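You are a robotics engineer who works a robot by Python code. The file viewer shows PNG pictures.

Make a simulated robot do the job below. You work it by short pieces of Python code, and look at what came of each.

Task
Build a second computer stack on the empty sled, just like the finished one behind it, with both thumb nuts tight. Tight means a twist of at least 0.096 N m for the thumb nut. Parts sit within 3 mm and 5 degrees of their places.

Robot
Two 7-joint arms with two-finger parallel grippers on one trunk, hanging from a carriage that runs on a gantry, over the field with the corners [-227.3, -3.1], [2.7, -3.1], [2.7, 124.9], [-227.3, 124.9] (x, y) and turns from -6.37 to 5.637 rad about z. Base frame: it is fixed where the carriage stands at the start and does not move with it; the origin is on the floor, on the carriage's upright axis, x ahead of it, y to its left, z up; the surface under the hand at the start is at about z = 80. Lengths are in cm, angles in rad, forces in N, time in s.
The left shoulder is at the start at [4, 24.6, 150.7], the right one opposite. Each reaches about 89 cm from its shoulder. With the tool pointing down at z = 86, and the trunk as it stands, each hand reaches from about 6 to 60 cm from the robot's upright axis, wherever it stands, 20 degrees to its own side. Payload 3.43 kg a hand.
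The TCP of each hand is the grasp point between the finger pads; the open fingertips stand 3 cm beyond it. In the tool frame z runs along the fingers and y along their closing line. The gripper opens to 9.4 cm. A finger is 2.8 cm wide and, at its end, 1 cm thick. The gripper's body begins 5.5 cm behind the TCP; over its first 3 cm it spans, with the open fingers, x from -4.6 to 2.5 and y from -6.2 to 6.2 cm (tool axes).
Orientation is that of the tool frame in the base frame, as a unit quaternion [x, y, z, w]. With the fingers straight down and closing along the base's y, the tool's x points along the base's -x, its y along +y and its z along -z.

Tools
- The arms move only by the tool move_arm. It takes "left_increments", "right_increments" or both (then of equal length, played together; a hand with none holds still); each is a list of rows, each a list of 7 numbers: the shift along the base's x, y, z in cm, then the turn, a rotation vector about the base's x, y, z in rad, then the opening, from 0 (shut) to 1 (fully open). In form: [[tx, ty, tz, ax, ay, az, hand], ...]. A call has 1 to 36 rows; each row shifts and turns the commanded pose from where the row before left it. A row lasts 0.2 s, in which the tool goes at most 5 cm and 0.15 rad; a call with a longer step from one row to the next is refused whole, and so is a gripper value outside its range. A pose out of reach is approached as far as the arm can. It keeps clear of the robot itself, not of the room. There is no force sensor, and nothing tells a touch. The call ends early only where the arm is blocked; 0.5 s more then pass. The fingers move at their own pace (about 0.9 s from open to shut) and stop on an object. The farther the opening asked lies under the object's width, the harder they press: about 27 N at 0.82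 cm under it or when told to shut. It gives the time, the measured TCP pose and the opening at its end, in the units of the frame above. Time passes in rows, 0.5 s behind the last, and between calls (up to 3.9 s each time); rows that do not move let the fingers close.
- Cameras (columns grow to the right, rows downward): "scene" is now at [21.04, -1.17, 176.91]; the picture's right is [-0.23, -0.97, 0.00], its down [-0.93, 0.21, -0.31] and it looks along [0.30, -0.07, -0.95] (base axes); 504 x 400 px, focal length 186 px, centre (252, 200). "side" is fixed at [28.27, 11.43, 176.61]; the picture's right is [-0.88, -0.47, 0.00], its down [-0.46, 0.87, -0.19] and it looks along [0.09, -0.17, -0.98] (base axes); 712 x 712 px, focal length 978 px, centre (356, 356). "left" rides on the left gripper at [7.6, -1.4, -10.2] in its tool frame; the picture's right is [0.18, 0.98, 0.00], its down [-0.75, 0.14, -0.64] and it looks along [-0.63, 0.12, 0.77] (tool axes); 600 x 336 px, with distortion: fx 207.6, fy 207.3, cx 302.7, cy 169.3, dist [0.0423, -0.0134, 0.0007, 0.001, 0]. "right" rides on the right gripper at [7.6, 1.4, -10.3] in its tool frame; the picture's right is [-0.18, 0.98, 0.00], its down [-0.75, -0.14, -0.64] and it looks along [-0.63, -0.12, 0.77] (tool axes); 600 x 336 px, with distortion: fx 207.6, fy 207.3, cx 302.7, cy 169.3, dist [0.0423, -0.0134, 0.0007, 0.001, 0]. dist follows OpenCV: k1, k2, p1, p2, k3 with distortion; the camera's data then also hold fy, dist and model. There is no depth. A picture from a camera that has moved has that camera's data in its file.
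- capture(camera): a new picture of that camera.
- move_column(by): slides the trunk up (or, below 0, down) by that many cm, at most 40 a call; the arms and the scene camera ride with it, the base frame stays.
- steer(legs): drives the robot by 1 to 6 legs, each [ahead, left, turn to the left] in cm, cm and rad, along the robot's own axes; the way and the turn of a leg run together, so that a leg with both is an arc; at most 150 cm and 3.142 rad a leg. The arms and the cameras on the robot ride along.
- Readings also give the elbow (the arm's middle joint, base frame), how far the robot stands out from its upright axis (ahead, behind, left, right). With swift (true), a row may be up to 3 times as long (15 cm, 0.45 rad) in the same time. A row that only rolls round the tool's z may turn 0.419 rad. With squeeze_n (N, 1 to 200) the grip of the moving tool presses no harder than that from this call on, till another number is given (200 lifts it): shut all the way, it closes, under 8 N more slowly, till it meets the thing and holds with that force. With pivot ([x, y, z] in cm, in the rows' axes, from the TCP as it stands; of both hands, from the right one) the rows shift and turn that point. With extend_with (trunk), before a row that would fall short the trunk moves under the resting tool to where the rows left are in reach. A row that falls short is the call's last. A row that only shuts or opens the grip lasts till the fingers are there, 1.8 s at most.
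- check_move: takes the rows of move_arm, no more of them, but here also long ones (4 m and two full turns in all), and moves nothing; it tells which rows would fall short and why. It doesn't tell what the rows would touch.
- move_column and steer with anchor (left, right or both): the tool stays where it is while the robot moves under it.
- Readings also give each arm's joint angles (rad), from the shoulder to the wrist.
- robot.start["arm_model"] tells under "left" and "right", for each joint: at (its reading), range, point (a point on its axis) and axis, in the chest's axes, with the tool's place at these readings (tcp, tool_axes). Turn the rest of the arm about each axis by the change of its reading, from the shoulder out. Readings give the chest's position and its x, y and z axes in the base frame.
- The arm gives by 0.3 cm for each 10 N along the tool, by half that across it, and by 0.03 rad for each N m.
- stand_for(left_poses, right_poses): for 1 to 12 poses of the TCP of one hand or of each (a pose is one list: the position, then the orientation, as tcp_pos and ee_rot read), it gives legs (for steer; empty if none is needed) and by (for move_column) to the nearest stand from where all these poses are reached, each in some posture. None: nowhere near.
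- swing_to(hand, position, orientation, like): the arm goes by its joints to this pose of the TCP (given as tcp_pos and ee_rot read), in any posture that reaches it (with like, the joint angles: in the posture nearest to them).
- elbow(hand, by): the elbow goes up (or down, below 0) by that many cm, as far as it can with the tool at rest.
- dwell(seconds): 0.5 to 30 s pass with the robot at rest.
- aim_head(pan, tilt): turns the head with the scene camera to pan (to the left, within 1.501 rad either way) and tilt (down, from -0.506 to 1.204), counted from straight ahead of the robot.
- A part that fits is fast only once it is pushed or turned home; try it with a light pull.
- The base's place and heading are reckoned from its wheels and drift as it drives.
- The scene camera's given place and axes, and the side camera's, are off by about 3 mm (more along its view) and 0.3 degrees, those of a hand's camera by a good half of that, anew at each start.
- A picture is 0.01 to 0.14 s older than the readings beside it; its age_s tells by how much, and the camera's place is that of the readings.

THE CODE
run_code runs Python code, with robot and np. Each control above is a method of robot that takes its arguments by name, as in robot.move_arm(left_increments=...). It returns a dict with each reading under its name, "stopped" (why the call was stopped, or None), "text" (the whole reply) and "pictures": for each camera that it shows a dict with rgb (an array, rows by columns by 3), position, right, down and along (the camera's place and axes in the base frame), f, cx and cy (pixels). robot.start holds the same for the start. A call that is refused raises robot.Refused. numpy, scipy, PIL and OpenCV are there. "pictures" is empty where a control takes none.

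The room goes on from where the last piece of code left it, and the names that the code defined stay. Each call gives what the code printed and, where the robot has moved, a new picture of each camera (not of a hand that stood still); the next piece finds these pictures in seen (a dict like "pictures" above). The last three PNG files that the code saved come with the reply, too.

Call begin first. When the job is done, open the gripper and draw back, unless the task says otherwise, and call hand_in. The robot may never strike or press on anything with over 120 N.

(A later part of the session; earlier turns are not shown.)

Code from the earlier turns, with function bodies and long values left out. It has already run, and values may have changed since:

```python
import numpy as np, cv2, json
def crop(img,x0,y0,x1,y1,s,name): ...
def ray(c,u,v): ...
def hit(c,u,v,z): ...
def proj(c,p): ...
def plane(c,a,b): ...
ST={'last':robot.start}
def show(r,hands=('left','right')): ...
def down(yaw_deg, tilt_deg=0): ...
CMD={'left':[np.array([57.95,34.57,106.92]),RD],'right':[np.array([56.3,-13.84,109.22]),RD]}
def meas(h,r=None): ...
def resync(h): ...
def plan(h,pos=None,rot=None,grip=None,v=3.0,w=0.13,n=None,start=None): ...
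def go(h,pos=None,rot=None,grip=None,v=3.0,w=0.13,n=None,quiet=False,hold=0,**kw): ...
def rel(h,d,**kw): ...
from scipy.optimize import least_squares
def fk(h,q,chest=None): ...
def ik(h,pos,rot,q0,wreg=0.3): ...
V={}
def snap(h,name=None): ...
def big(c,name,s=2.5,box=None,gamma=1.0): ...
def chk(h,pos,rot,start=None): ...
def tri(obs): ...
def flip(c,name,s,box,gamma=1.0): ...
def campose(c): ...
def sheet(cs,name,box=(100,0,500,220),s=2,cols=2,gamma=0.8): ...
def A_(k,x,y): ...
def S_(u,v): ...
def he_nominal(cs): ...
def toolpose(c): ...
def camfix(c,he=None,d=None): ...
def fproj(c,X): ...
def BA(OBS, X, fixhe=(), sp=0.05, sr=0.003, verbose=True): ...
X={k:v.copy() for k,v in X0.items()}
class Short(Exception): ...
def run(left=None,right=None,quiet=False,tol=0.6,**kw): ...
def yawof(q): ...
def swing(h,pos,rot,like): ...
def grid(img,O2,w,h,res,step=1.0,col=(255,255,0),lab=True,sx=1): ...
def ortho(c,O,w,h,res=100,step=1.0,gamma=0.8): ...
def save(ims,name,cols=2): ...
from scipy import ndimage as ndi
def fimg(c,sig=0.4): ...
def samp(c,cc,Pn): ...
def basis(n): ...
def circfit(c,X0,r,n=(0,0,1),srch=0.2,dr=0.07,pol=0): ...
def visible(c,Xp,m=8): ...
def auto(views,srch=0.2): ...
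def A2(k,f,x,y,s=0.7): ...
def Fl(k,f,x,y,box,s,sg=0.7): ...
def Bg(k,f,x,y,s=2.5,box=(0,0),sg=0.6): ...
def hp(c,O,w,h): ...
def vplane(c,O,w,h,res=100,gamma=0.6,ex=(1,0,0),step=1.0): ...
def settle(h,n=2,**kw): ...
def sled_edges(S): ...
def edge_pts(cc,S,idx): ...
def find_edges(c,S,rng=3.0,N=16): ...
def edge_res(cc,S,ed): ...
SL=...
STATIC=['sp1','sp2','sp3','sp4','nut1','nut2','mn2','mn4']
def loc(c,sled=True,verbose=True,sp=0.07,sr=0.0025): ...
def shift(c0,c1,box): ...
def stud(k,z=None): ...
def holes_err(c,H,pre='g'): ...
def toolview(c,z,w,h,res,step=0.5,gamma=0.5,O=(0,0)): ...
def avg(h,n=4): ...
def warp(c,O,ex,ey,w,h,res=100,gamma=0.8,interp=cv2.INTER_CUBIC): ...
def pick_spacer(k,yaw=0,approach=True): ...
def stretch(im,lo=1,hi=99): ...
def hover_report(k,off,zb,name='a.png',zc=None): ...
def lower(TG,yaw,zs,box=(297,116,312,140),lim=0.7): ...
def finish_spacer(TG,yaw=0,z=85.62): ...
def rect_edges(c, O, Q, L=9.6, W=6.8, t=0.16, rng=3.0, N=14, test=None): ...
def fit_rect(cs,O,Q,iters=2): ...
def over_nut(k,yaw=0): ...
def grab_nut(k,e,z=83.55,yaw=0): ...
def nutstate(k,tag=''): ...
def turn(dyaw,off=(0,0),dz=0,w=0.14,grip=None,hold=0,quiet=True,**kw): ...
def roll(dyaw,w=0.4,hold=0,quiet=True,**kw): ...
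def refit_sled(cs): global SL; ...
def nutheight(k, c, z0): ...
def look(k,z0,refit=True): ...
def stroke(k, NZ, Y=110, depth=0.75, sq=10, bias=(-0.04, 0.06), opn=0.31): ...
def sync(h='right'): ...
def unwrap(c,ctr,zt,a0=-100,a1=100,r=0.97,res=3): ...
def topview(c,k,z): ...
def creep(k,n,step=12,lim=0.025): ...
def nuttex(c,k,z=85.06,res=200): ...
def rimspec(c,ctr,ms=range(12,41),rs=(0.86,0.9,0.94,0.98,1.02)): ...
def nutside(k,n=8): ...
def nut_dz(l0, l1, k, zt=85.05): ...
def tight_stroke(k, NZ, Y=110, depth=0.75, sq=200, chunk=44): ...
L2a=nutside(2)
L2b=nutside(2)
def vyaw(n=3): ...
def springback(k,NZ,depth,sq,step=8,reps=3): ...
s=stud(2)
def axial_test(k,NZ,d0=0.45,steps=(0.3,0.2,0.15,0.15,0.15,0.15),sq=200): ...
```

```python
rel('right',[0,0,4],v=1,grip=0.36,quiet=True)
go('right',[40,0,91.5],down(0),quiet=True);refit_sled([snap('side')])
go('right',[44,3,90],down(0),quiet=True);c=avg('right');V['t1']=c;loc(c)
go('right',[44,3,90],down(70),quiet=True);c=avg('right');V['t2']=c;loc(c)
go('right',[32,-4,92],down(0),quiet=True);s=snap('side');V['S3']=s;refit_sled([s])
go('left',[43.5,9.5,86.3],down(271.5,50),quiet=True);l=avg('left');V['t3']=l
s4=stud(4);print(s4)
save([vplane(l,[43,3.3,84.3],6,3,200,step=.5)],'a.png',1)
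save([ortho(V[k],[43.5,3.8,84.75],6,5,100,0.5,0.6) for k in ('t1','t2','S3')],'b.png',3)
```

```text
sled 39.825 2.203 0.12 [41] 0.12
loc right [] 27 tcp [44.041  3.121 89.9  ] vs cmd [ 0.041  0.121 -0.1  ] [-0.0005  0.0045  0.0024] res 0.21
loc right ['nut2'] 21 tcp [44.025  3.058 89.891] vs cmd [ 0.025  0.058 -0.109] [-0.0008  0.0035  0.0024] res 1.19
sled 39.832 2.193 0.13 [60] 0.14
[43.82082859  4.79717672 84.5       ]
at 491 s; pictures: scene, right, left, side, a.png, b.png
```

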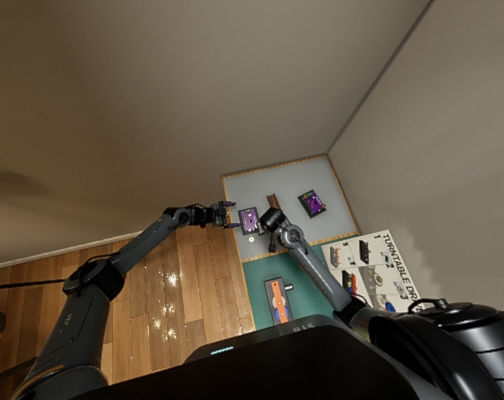

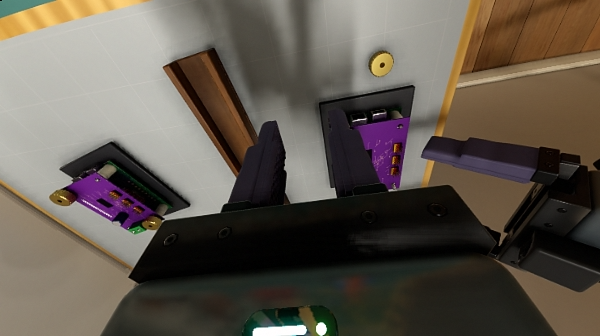

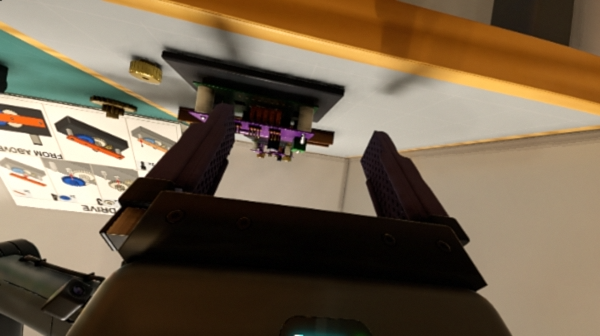

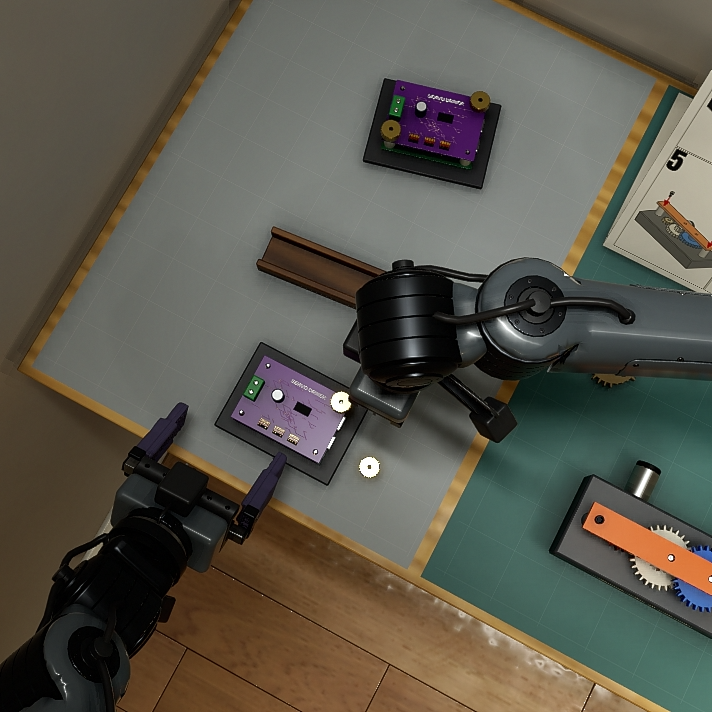

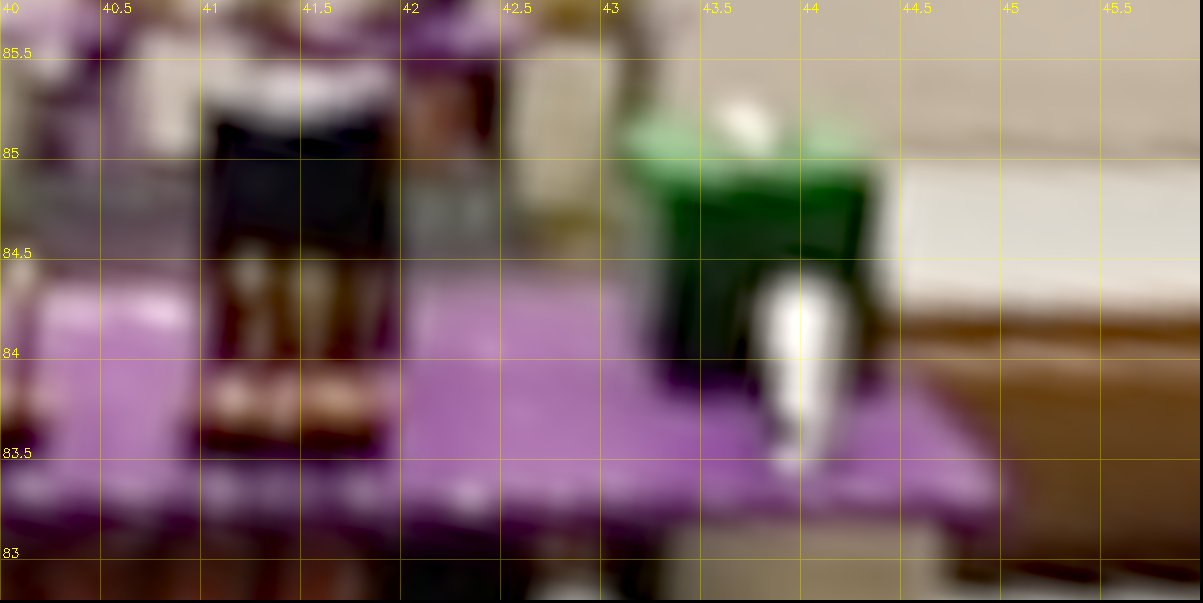

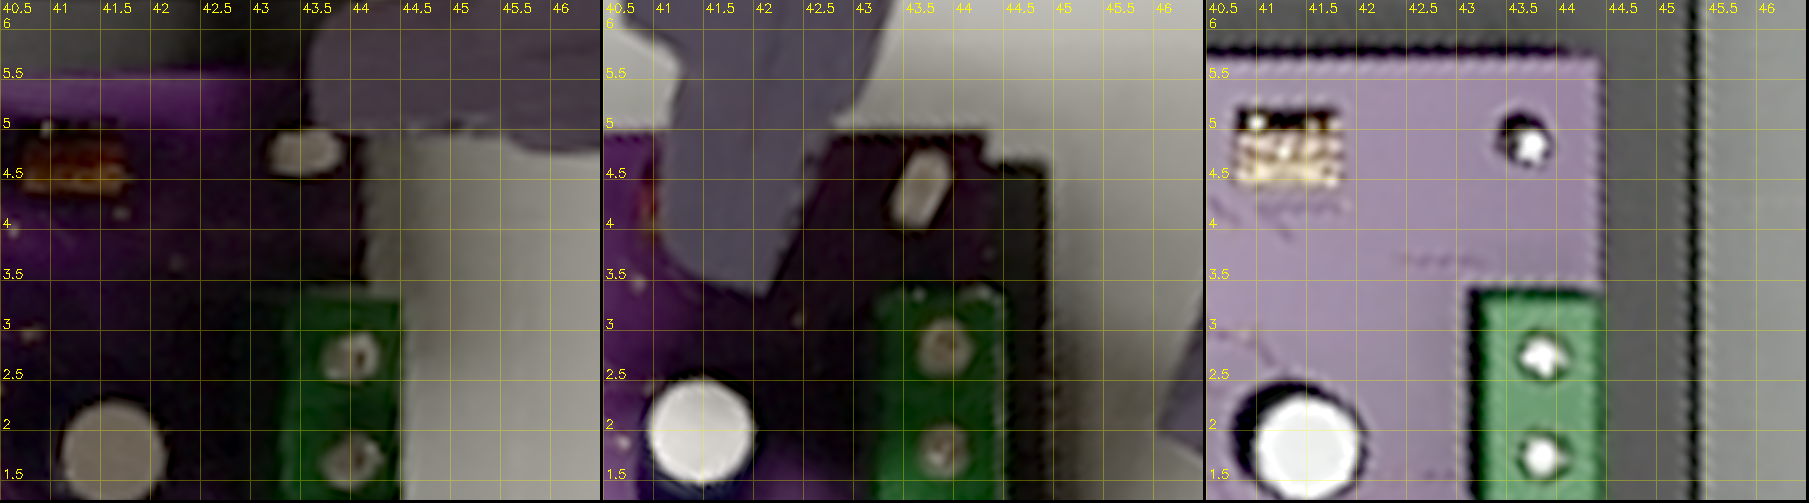

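```python
go('left',[43.5,15,86.5],down(271.5,50),quiet=True)
sync()
e=over_nut('nut2')
```

```text
loc right [] 3 tcp [30.637  3.394 85.371] vs cmd [-0.078 -0.057  0.071] [-0.0009 -0.0002 -0.0017] res 0.18
nut - axis [-0.053  0.115 -0.   ] 0.44233632 by table [ 0.078  0.057 -4.025]
at 495 s; pictures: scene, right, left, side, a.png
```

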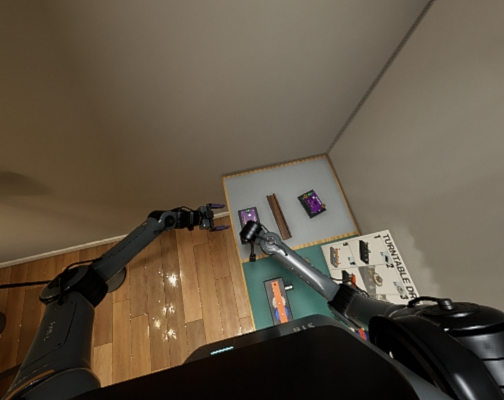

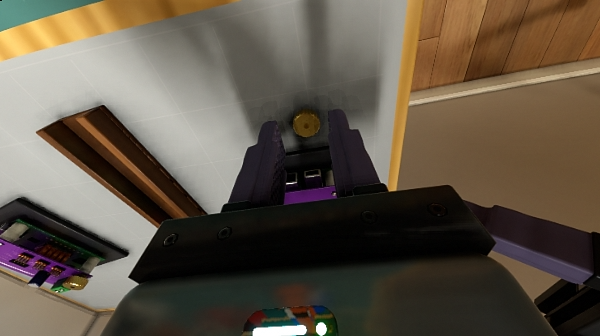

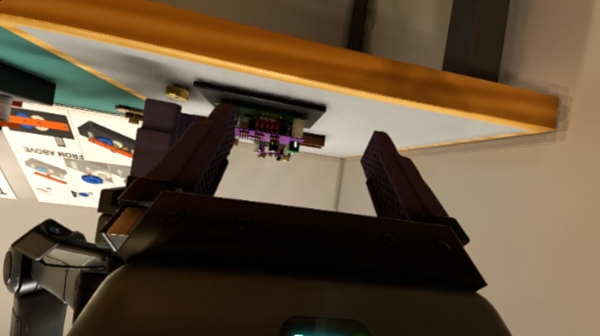

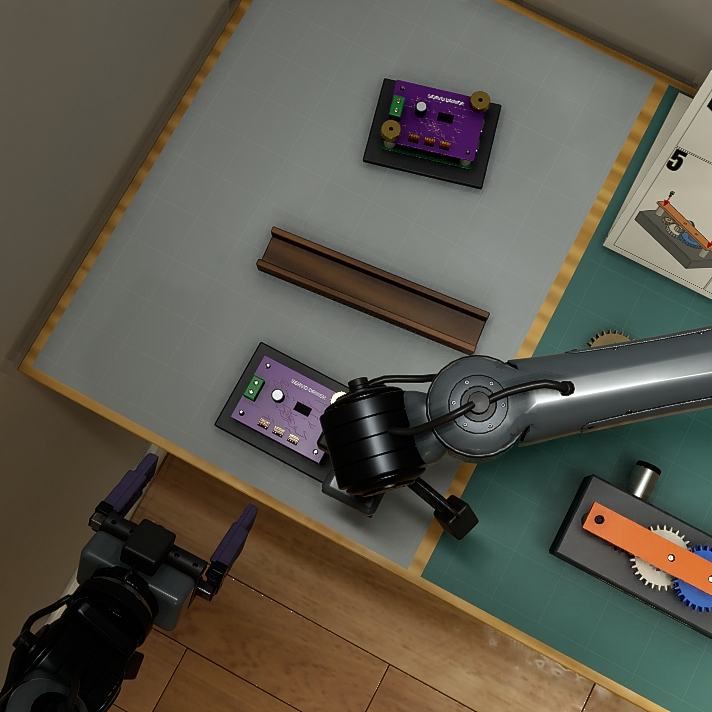

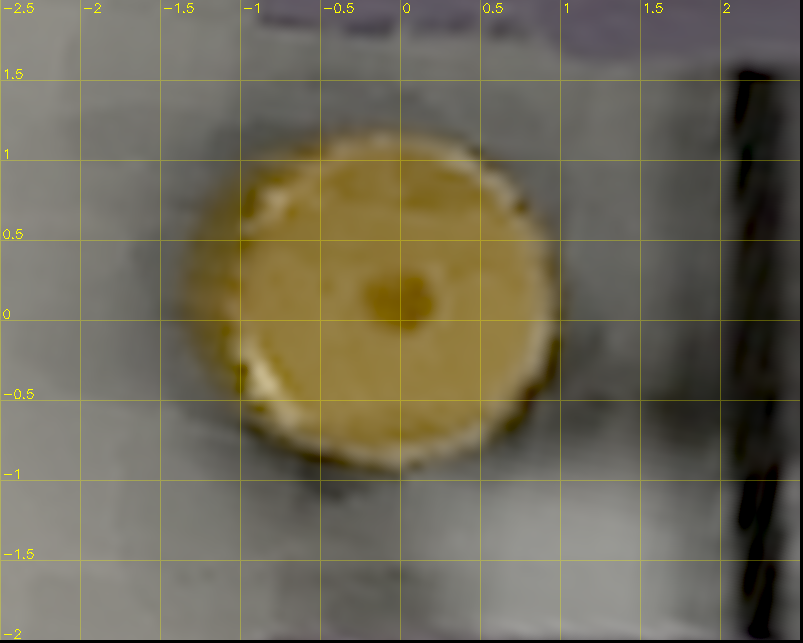

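```python
p=X['nut2']
go('right',[p[0]+0.0,p[1]+0.11,83.8],down(0),v=0.4,hold=1);c0=avg('right')
go('right',grip=0.0,n=1,squeeze_n=22);settle('right',1);c1=avg('right');V['nut2a']=c1
rel('right',[0,0,0.35],v=0.2,quiet=True);ST['last']=robot.dwell(seconds=3);c2=avg('right');print(shift(c1,c2,(295,116,316,142)),ST['last']['right_width'])
zt=camfix(c1)['tool'][0][2]-81.33;print('zt',zt)
save([toolview(c,zt,4,3,130) for c in (c0,c1,c2)],'a.png',3)
l=avg('left');save([vplane(l,[30.7,3.5,81.3],5,3,170,step=.5)],'b.png',1)
```

```text
right t=495.8 cmd=[30.71  3.56 83.8 ] err=[ 0.01 -0.04  0.13] rerr=[ 0.     0.    -0.002] w=3.38 el=[3.18, -18.74, 110.78] j=[-0.094, 0.093, -0.656, 1.571, -0.105, -1.438, 0.768] chz=144.67
right t=497.0 cmd=[30.71  3.56 83.8 ] err=[ 0.02 -0.03  0.13] rerr=[ 0.    -0.002 -0.002] w=1.89 el=[3.18, -18.74, 110.78] j=[-0.094, 0.093, -0.656, 1.571, -0.103, -1.438, 0.768] chz=144.67
[-0.02 -0.11  0.96] 1.89
zt 2.536778385581428
at 501 s; pictures: scene, right, side, a.png, b.png
```

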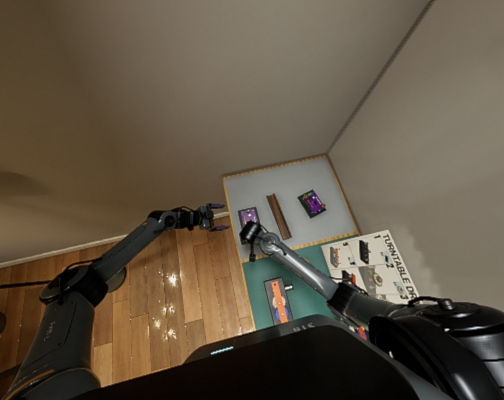

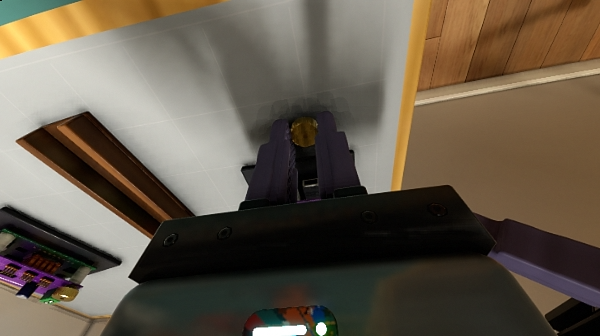

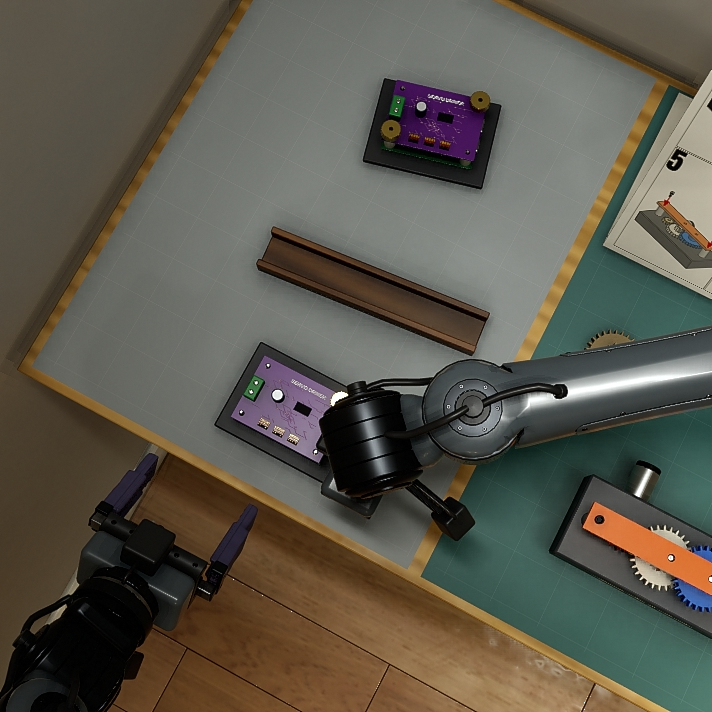

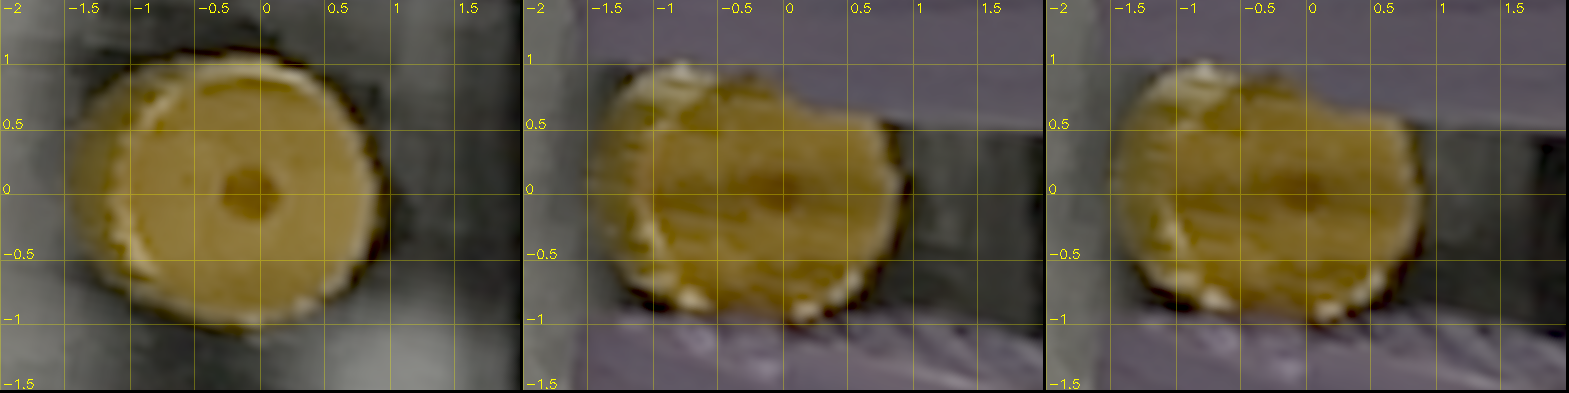

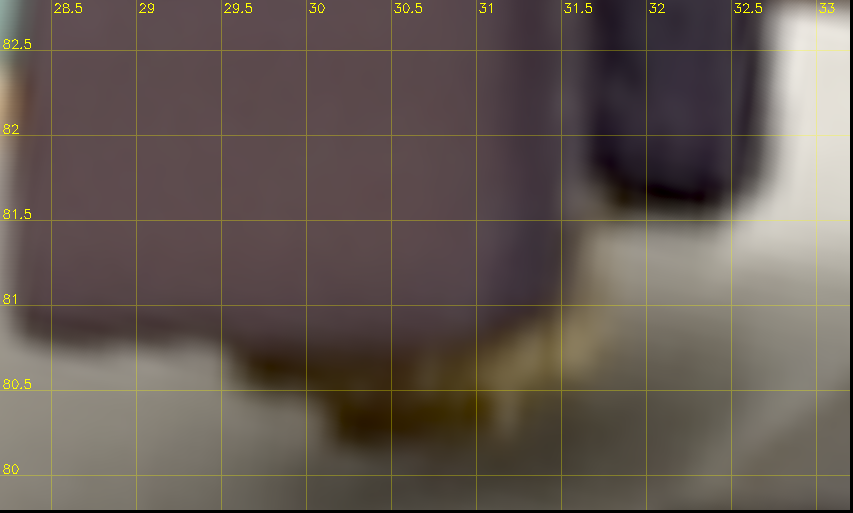

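```python
OFF=np.array([0.08,0.0]);ZB=zt+1.3
rel('right',[0,0,1.0],v=0.25,quiet=True);c3=avg('right',3);print(shift(c1,c3,(295,116,316,142)),ST['last']['right_width'])
go('right',[*CMD['right'][0][:2],89.8],v=0.4,quiet=True);print(ST['last']['right_width'])
s=stud(4);TG=s[:2]+[OFF[0],-OFF[1]]-[0.0,0.05]
go('right',[*TG,89.8],down(0),v=1,quiet=True)
go('right',[*TG,88.62],down(0),v=0.3,hold=1)
e=hover_report(4,OFF,ZB)
```

```text
[ 0.   -0.07  0.73] 1.89
1.89
right t=509.3 cmd=[43.9   4.75 88.62] err=[ 0.07 -0.2   0.12] rerr=[ 0.    -0.002 -0.002] w=1.89 el=[12.69, -13.17, 111.9] j=[0.178, -0.089, -0.483, 1.333, -0.129, -1.532, 0.623] chz=144.67
loc right [] 10 tcp [43.917  4.608 88.637] vs cmd [ 0.016 -0.14   0.017] [-0.0001 -0.0004 -0.0024] res 0.25
bottom-tip [ 0.018 -0.19   0.3  ]
at 509 s; pictures: scene, right, side, a.png
```

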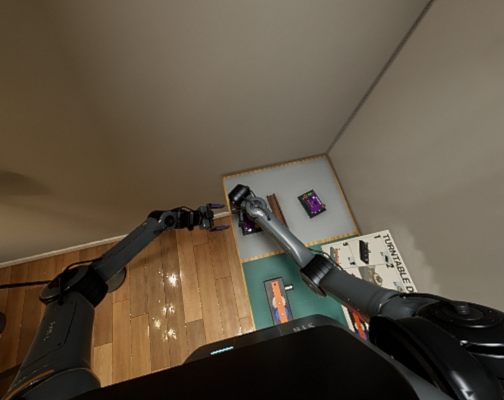

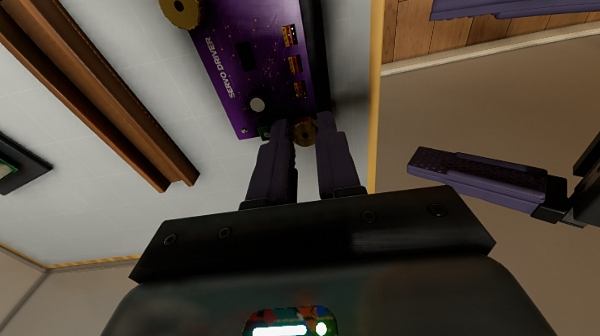

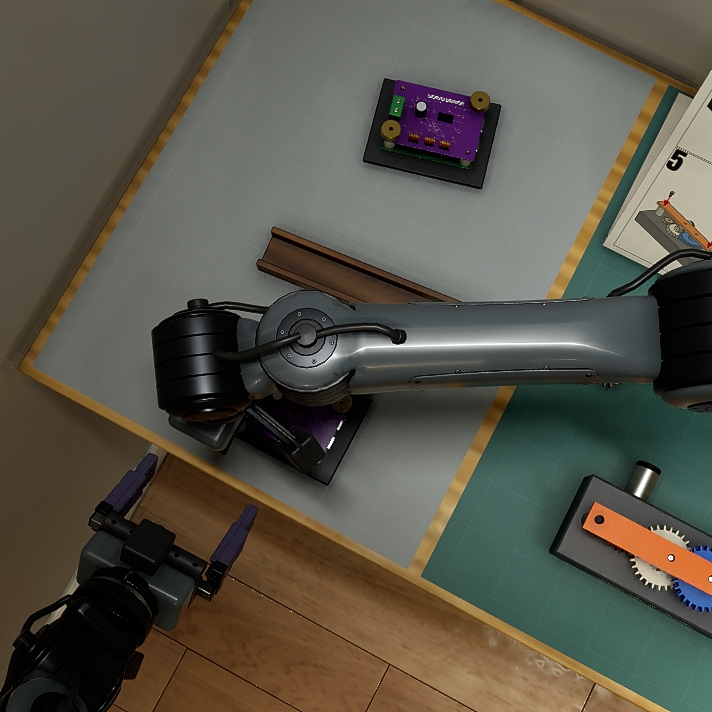

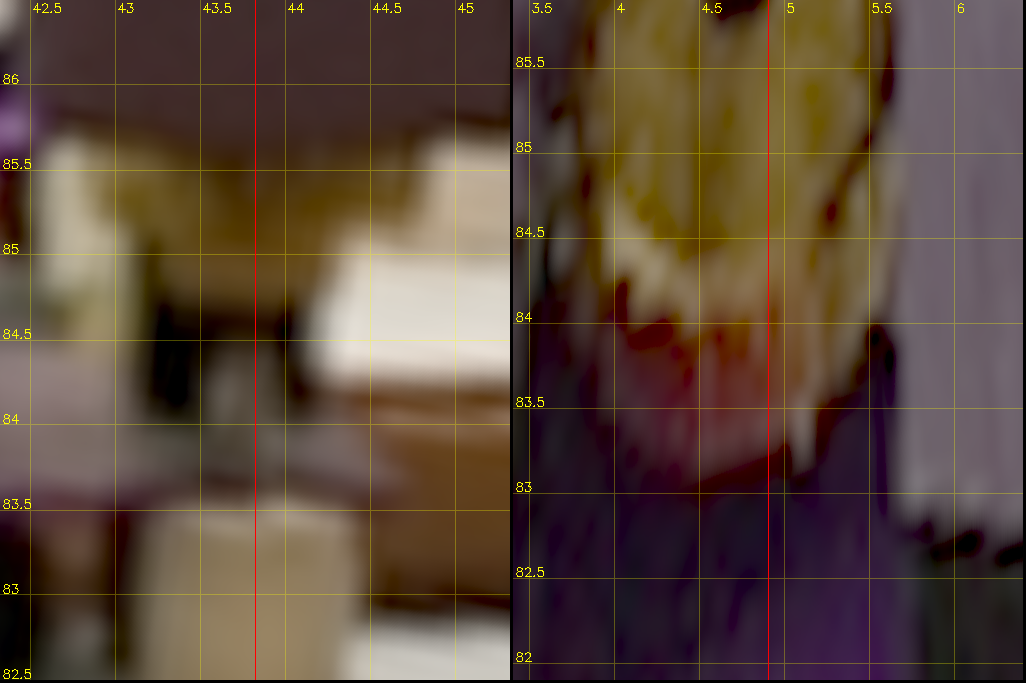

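```python
TG=TG+[-0.04,0.18]
go('right',[*TG,88.55],down(0),n=3,hold=1)
e=hover_report(4,OFF,ZB,'b.png')
if np.hypot(*e[:2])>0.05:
    TG=TG-e[:2]*0.9;go('right',[*TG,88.5],down(0),n=2,hold=1);e=hover_report(4,OFF,ZB,'b.png')
ref=avg('right',3);nb=(295,116,316,142)
if np.hypot(*e[:2])<0.08:
    for z in [88.3,88.1,87.95,87.8]:
        go('right',[*TG,z],down(0),v=0.08,quiet=True,hold=1);c,tp,tq=nutstate(4)
        if tp[2]-z>0.2: break
    e=hover_report(4,OFF,ZB)
```

```text
right t=510.2 cmd=[43.86  4.93 88.55] err=[ 0.14 -0.08  0.12] rerr=[ 0.     0.    -0.002] w=1.89 el=[12.69, -13.17, 111.9] j=[0.18, -0.089, -0.487, 1.332, -0.127, -1.531, 0.625] chz=144.67
loc right [] 3 tcp [43.887  4.845 88.613] vs cmd [ 0.026 -0.082  0.063] [-0.0005 -0.0001 -0.0017] res 1.19
bottom-tip [-0.013  0.046  0.277]
 cmd z 88.3 tcp-stud [-1.5000e-02  4.7000e-02  8.8316e+01] read [43.82  4.83 88.36] yaw -0.1 w 1.89 shift [-0.    0.05  0.99]
 cmd z 88.1 tcp-stud [-4.8000e-02  7.1000e-02  8.8119e+01] read [43.79  4.78 88.13] yaw -0.1 w 1.89 shift [-0.07 -0.14  0.95]
 cmd z 87.95 tcp-stud [-6.3000e-02  9.0000e-02  8.8001e+01] read [43.78  4.82 88.07] yaw -0.1 w 1.89 shift [-0.13  0.16  0.93]
 cmd z 87.8 tcp-stud [-4.6000e-02  7.0000e-02  8.7959e+01] read [43.79  4.81 88.07] yaw -0.1 w 1.88 shift [0.01 0.09 0.95]
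loc right [] 2 tcp [43.774  4.867 87.959] vs cmd [-0.087 -0.06   0.159] [ 0.0005  0.0002 -0.0022] res 0.45
bottom-tip [-0.128  0.072 -0.378]
at 514 s; pictures: scene, right, side, b.png, a.png
```

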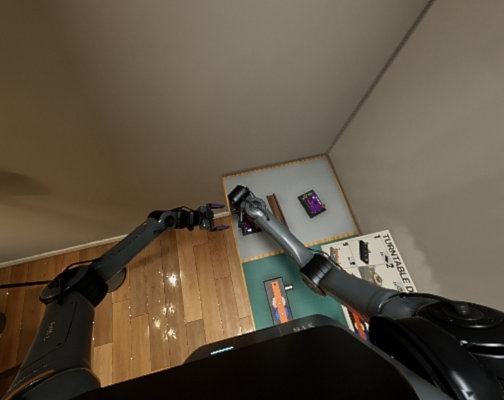

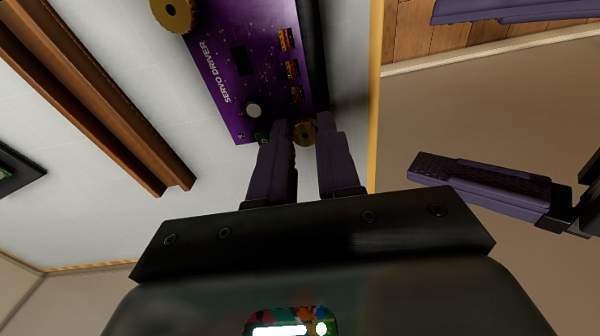

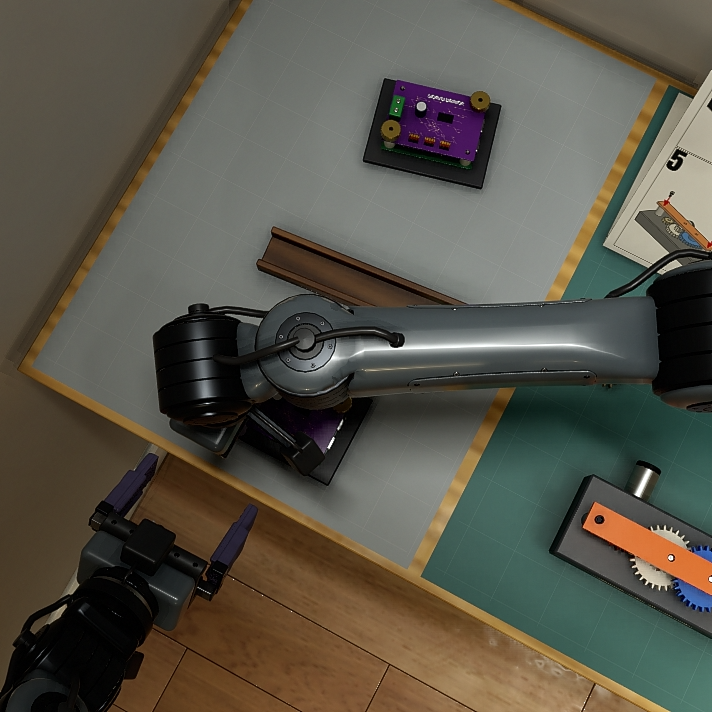

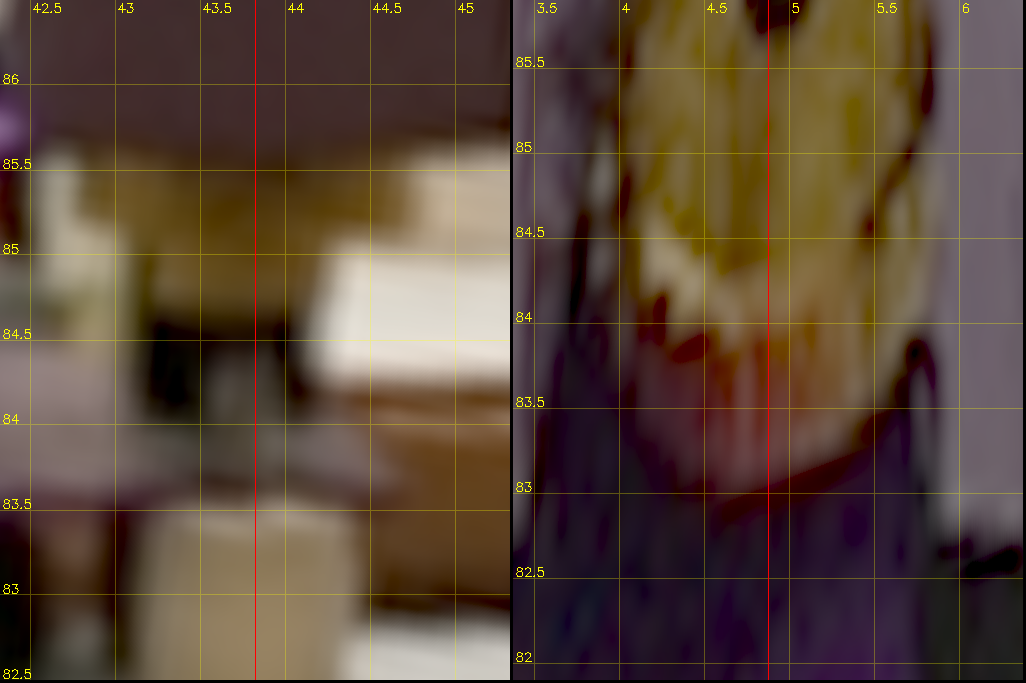

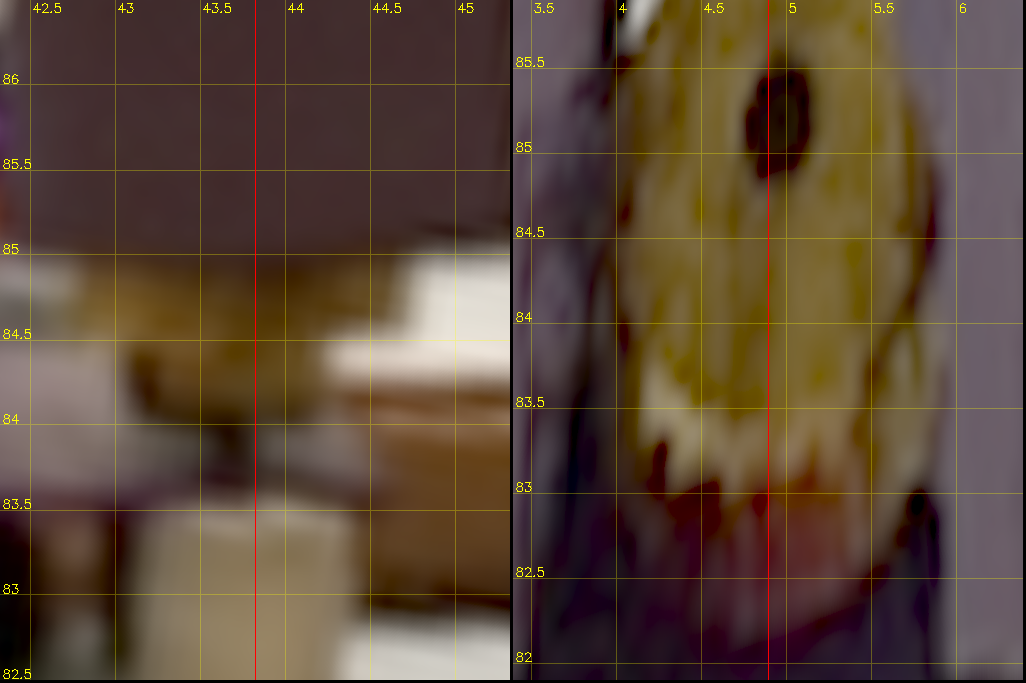

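```python
for i in range(3):
    r=turn(-50,OFF,dz=-0.01,w=0.1);refit_sled([snap('side')]);c,tp,tq=nutstate(4)
l=avg('left',3);save([vplane(l,stud(4,84.5),5,3,170,step=.5)],'a.png',1)
```

```text
sled 39.794 2.215 0.21 [17] 0.03
 cmd z 87.79 tcp-stud [ 3.2000e-02 -2.0000e-02  8.7998e+01] read [43.78  4.79 88.05] yaw -50.2 w 1.88 shift [-0.07  0.23  0.81]
sled 39.779 2.186 0.02 [14] 0.72
 cmd z 87.78 tcp-stud [-3.1000e-02 -8.0000e-03  8.7954e+01] read [43.76  4.79 87.96] yaw -100.2 w 1.88 shift [-0.11 -0.29  0.81]
sled 39.751 2.113 -0.54 [18] 1.35
 cmd z 87.77 tcp-stud [-1.2600e-01 -1.4000e-02  8.7979e+01] read [43.68  4.63 87.95] yaw -150.4 w 1.86 shift [-0.49 -0.89  0.57]
at 520 s; pictures: scene, right, side, a.png
```

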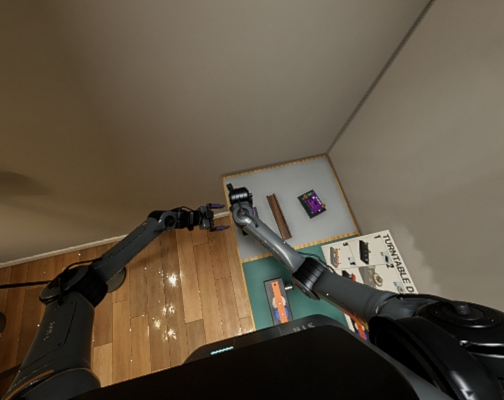

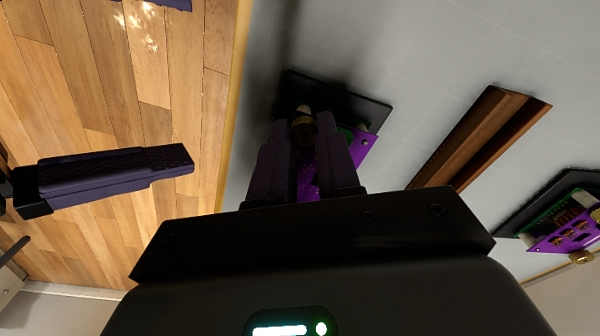

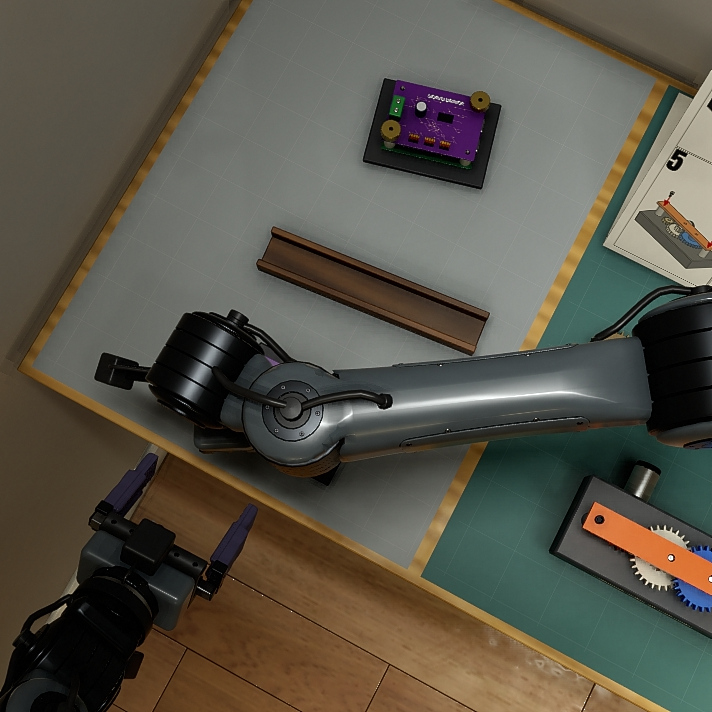

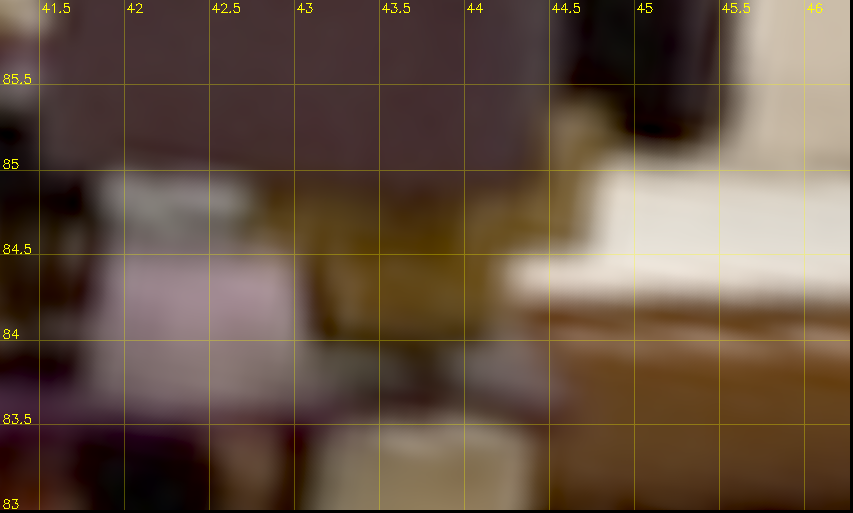

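```python
SL.update(x=39.832,y=2.193,yaw=np.radians(0.13))
rel('right',[0,0,0.2],v=0.1,quiet=True)
go('right',grip=0.31,n=1,quiet=True)
rel('right',[0,0,2.0],v=0.7,quiet=True)
roll(120,w=0.3);roll(120,w=0.3)
go('right',[44,-7,91],down(90));s=snap('side');refit_sled([s]);V['S4']=s
l=avg('left',5)
save([ortho(s,[40,2.2,85.2],13,9,90),vplane(l,stud(4,84.5),5,3,170,step=.5)],'a.png',1)
```

```text
right t=527.8 cmd=[44. -7. 91.] err=[ 0.01 -0.18  0.12] rerr=[ 0.006  0.003 -0.01 ] w=2.86 el=[13.13, -14.88, 112.0] j=[0.182, -0.079, 0.01, 1.41, -1.246, -1.649, -0.314] chz=144.73
sled 39.798 2.22 0.48 [64] 0.15
at 528 s; pictures: scene, right, side, a.png
```

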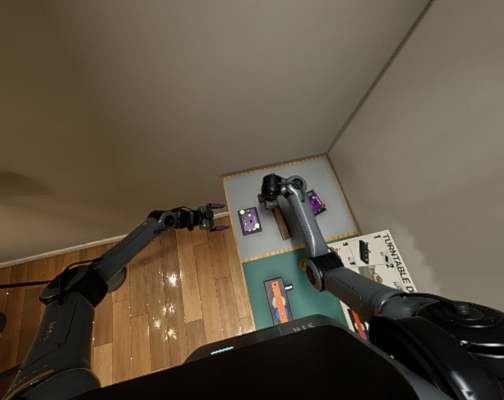

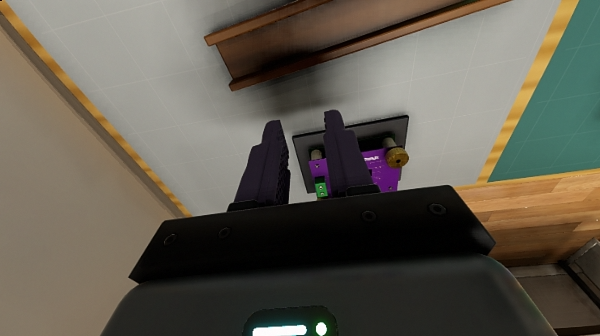

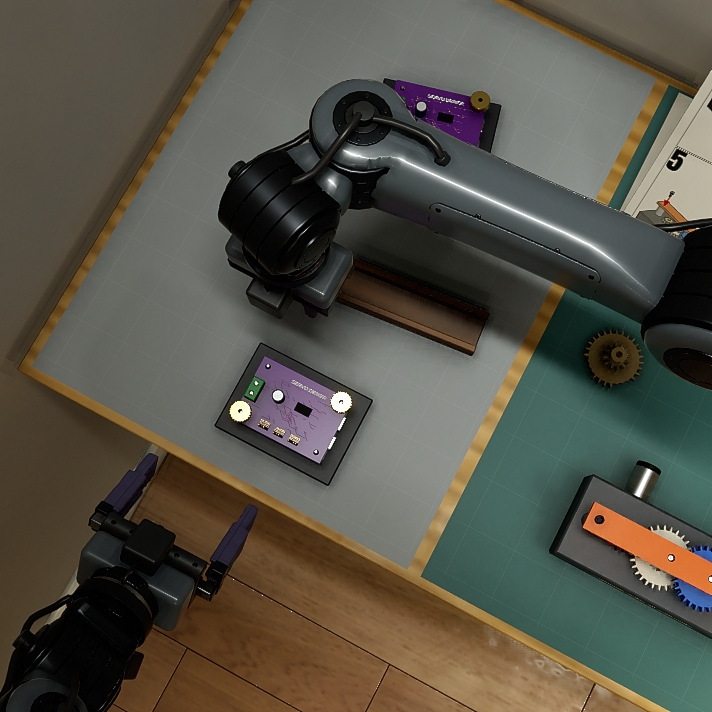

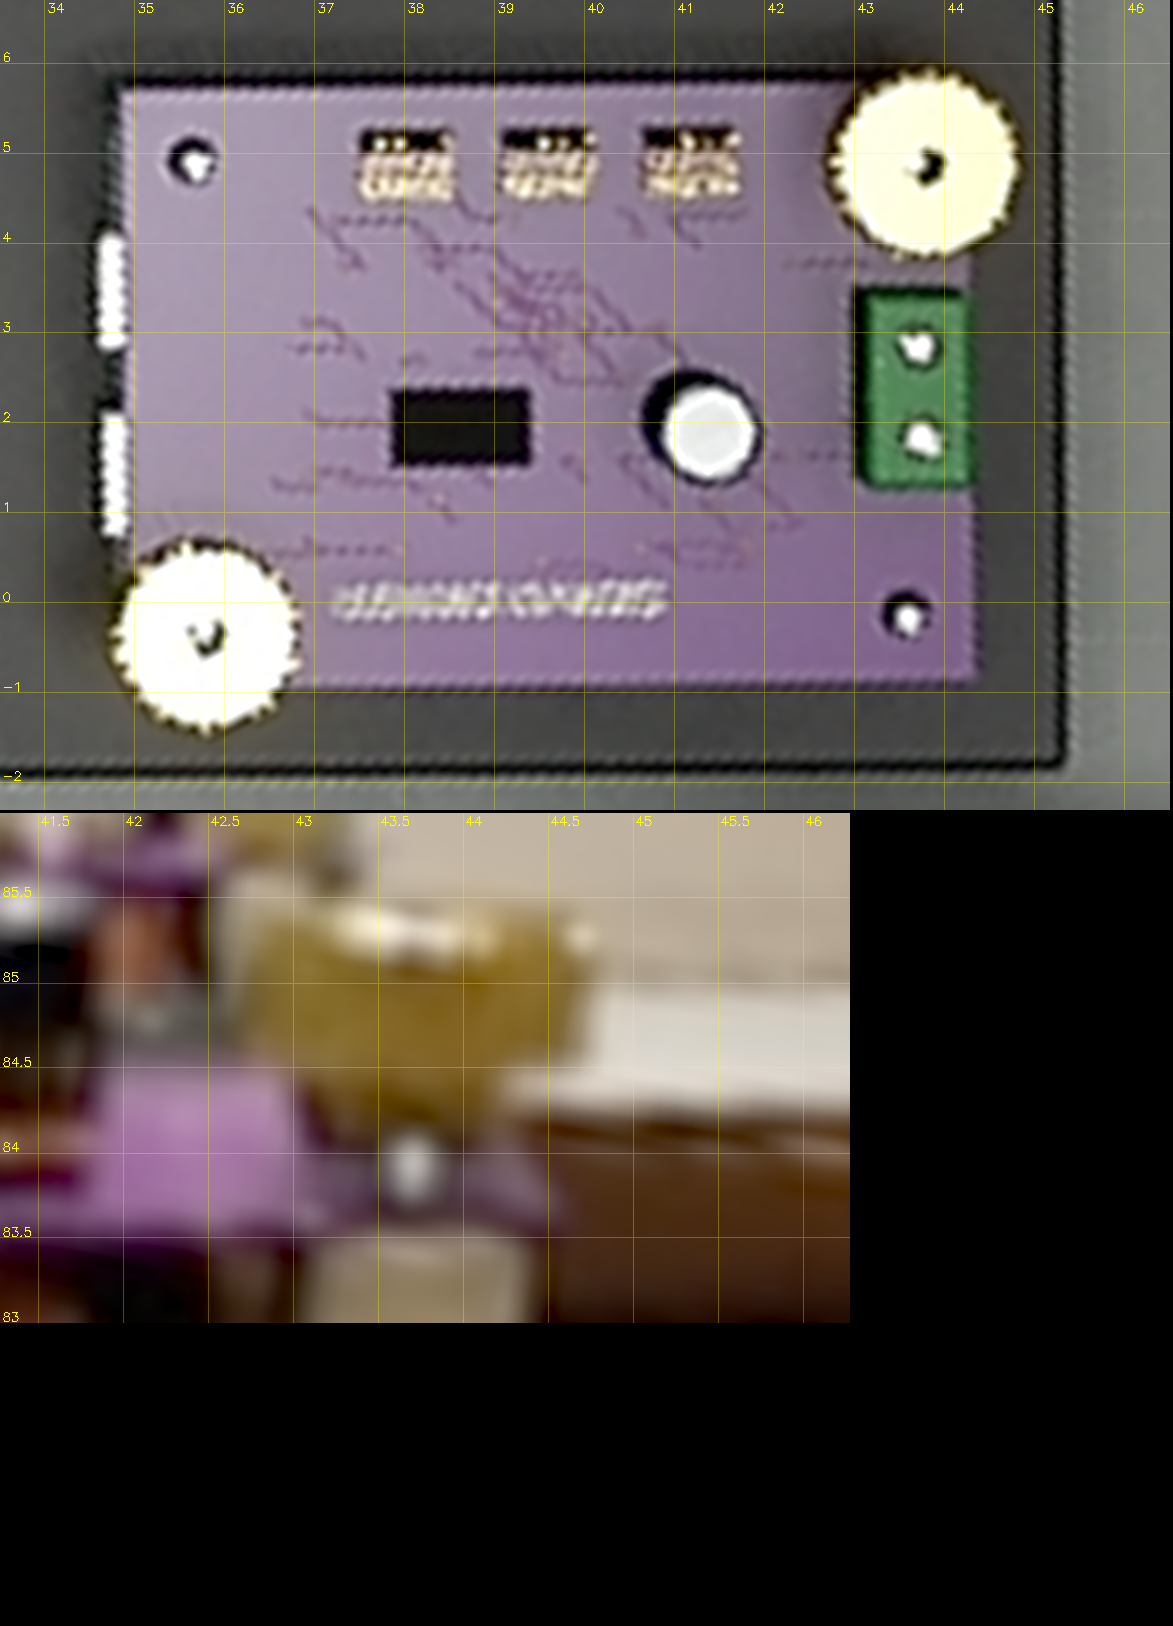

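```python
STATIC.clear()
def sledpt(l):
    c,s=np.cos(SL['yaw']),np.sin(SL['yaw']);return np.array([SL['x']-0.005+c*l[0]-s*l[1],SL['y']-0.005+s*l[0]+c*l[1],l[2]])
CAPL=np.array([1.6,-0.37,85.22])
def loc2(c,verbose=True):
    # joint fit of the arm's small pose error and the sled's place
    global SL
    c.pop('d',None);S0_=dict(SL)
    for it in range(2):
        cc=camfix(c);obs=[]
        for l,r_,pol in ((np.array([-4,-2.6,85.07]),0.2,1),(CAPL,0.52,-1)):
            Xp=sledpt(l);u,v=fproj(cc,Xp)[0]
            if not(10<u<590 and 10<v<180): continue
            if abs(u-304)<50 and v>108: continue
            Xf,uv,sc=circfit(c,Xp,r_,srch=0.25,pol=pol)
            if sc>0.27: obs.append((l,uv))
        ed=find_edges(c,SL,rng=3.5);Sb=dict(SL)
        def f(x):
            global SL
            SL=dict(S0_);SL['x']+=x[6];SL['y']+=x[7];SL['yaw']+=x[8];cc=camfix(c,d=x[:6])
            res=[x/np.array([.06]*3+[.002]*3+[.08,.08,.008]),edge_res(cc,SL,ed)/0.5]
            for l,uv in obs: res.append((fproj(cc,sledpt(l))[0]-uv)/0.3)
            return np.concatenate(res)
        s=least_squares(f,np.zeros(9),loss='cauchy',f_scale=2,x_scale=[.05]*3+[.002]*3+[.05,.05,.005]);f(s.x);c['d']=s.x[:6].copy()
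    tp,tq=camfix(c)['tool']
    if verbose: print('loc2',len(ed),len(obs),'sled',round(SL['x'],2),round(SL['y'],2),round(np.degrees(SL['yaw']),2),'vs cmd',(tp-c['cmd'][0]).round(2),'res',np.median(abs(s.fun[9:])).round(2))
    return tp,tq
print(circfit(V['S4'],sledpt(CAPL),0.52,pol=-1)[0]-sledpt(CAPL))
EO=np.array([0.95,0.0])
def edgepose(psi,ztip):
    q=down(90+np.degrees(SL['yaw'])+psi);return stud(4,ztip+2.97)-q.apply([EO[0],EO[1],0]),q
def sync2():
    resync('right');c=avg('right',3);tp,tq=loc2(c);CMD['right']=[tp.copy(),tq];return c
resync('right');p,q=edgepose(40,86.3)
go('right',p+[0,0,1.5],q,grip=0.275,v=2,quiet=True);go('right',p,q,v=0.5,quiet=True)
c=sync2();p,q=edgepose(40,84.9);go('right',p,q,v=0.3,hold=1)
c=sync2();print(nutheight(4,c,85.42))
l=avg('left',3)
save([ortho(c,stud(4,84.85),7,7,100,1,0.5),vplane(l,stud(4,84.5),6,3,130,step=.5)],'a.png',2)
```

```text
[-0.03   0.035  0.   ]
loc2 14 2 sled 39.81 2.13 0.61 vs cmd [ 0.04  0.05 -0.  ] res 0.14
right t=531.9 cmd=[43.16  5.49 87.87] err=[ 0.09  0.08 -0.01] rerr=[-0.004  0.002  0.002] w=2.59 el=[19.03, -15.43, 114.26] j=[0.387, -0.019, -0.564, 1.134, -1.11, -1.363, -0.646] chz=144.68
loc2 14 2 sled 39.86 2.16 0.57 vs cmd [-0.    0.01  0.05] res 0.28
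(np.float64(85.34799173295536), np.float64(0.005068456420574269), np.float32(0.17202643))
at 532 s; pictures: scene, right, side, a.png
```

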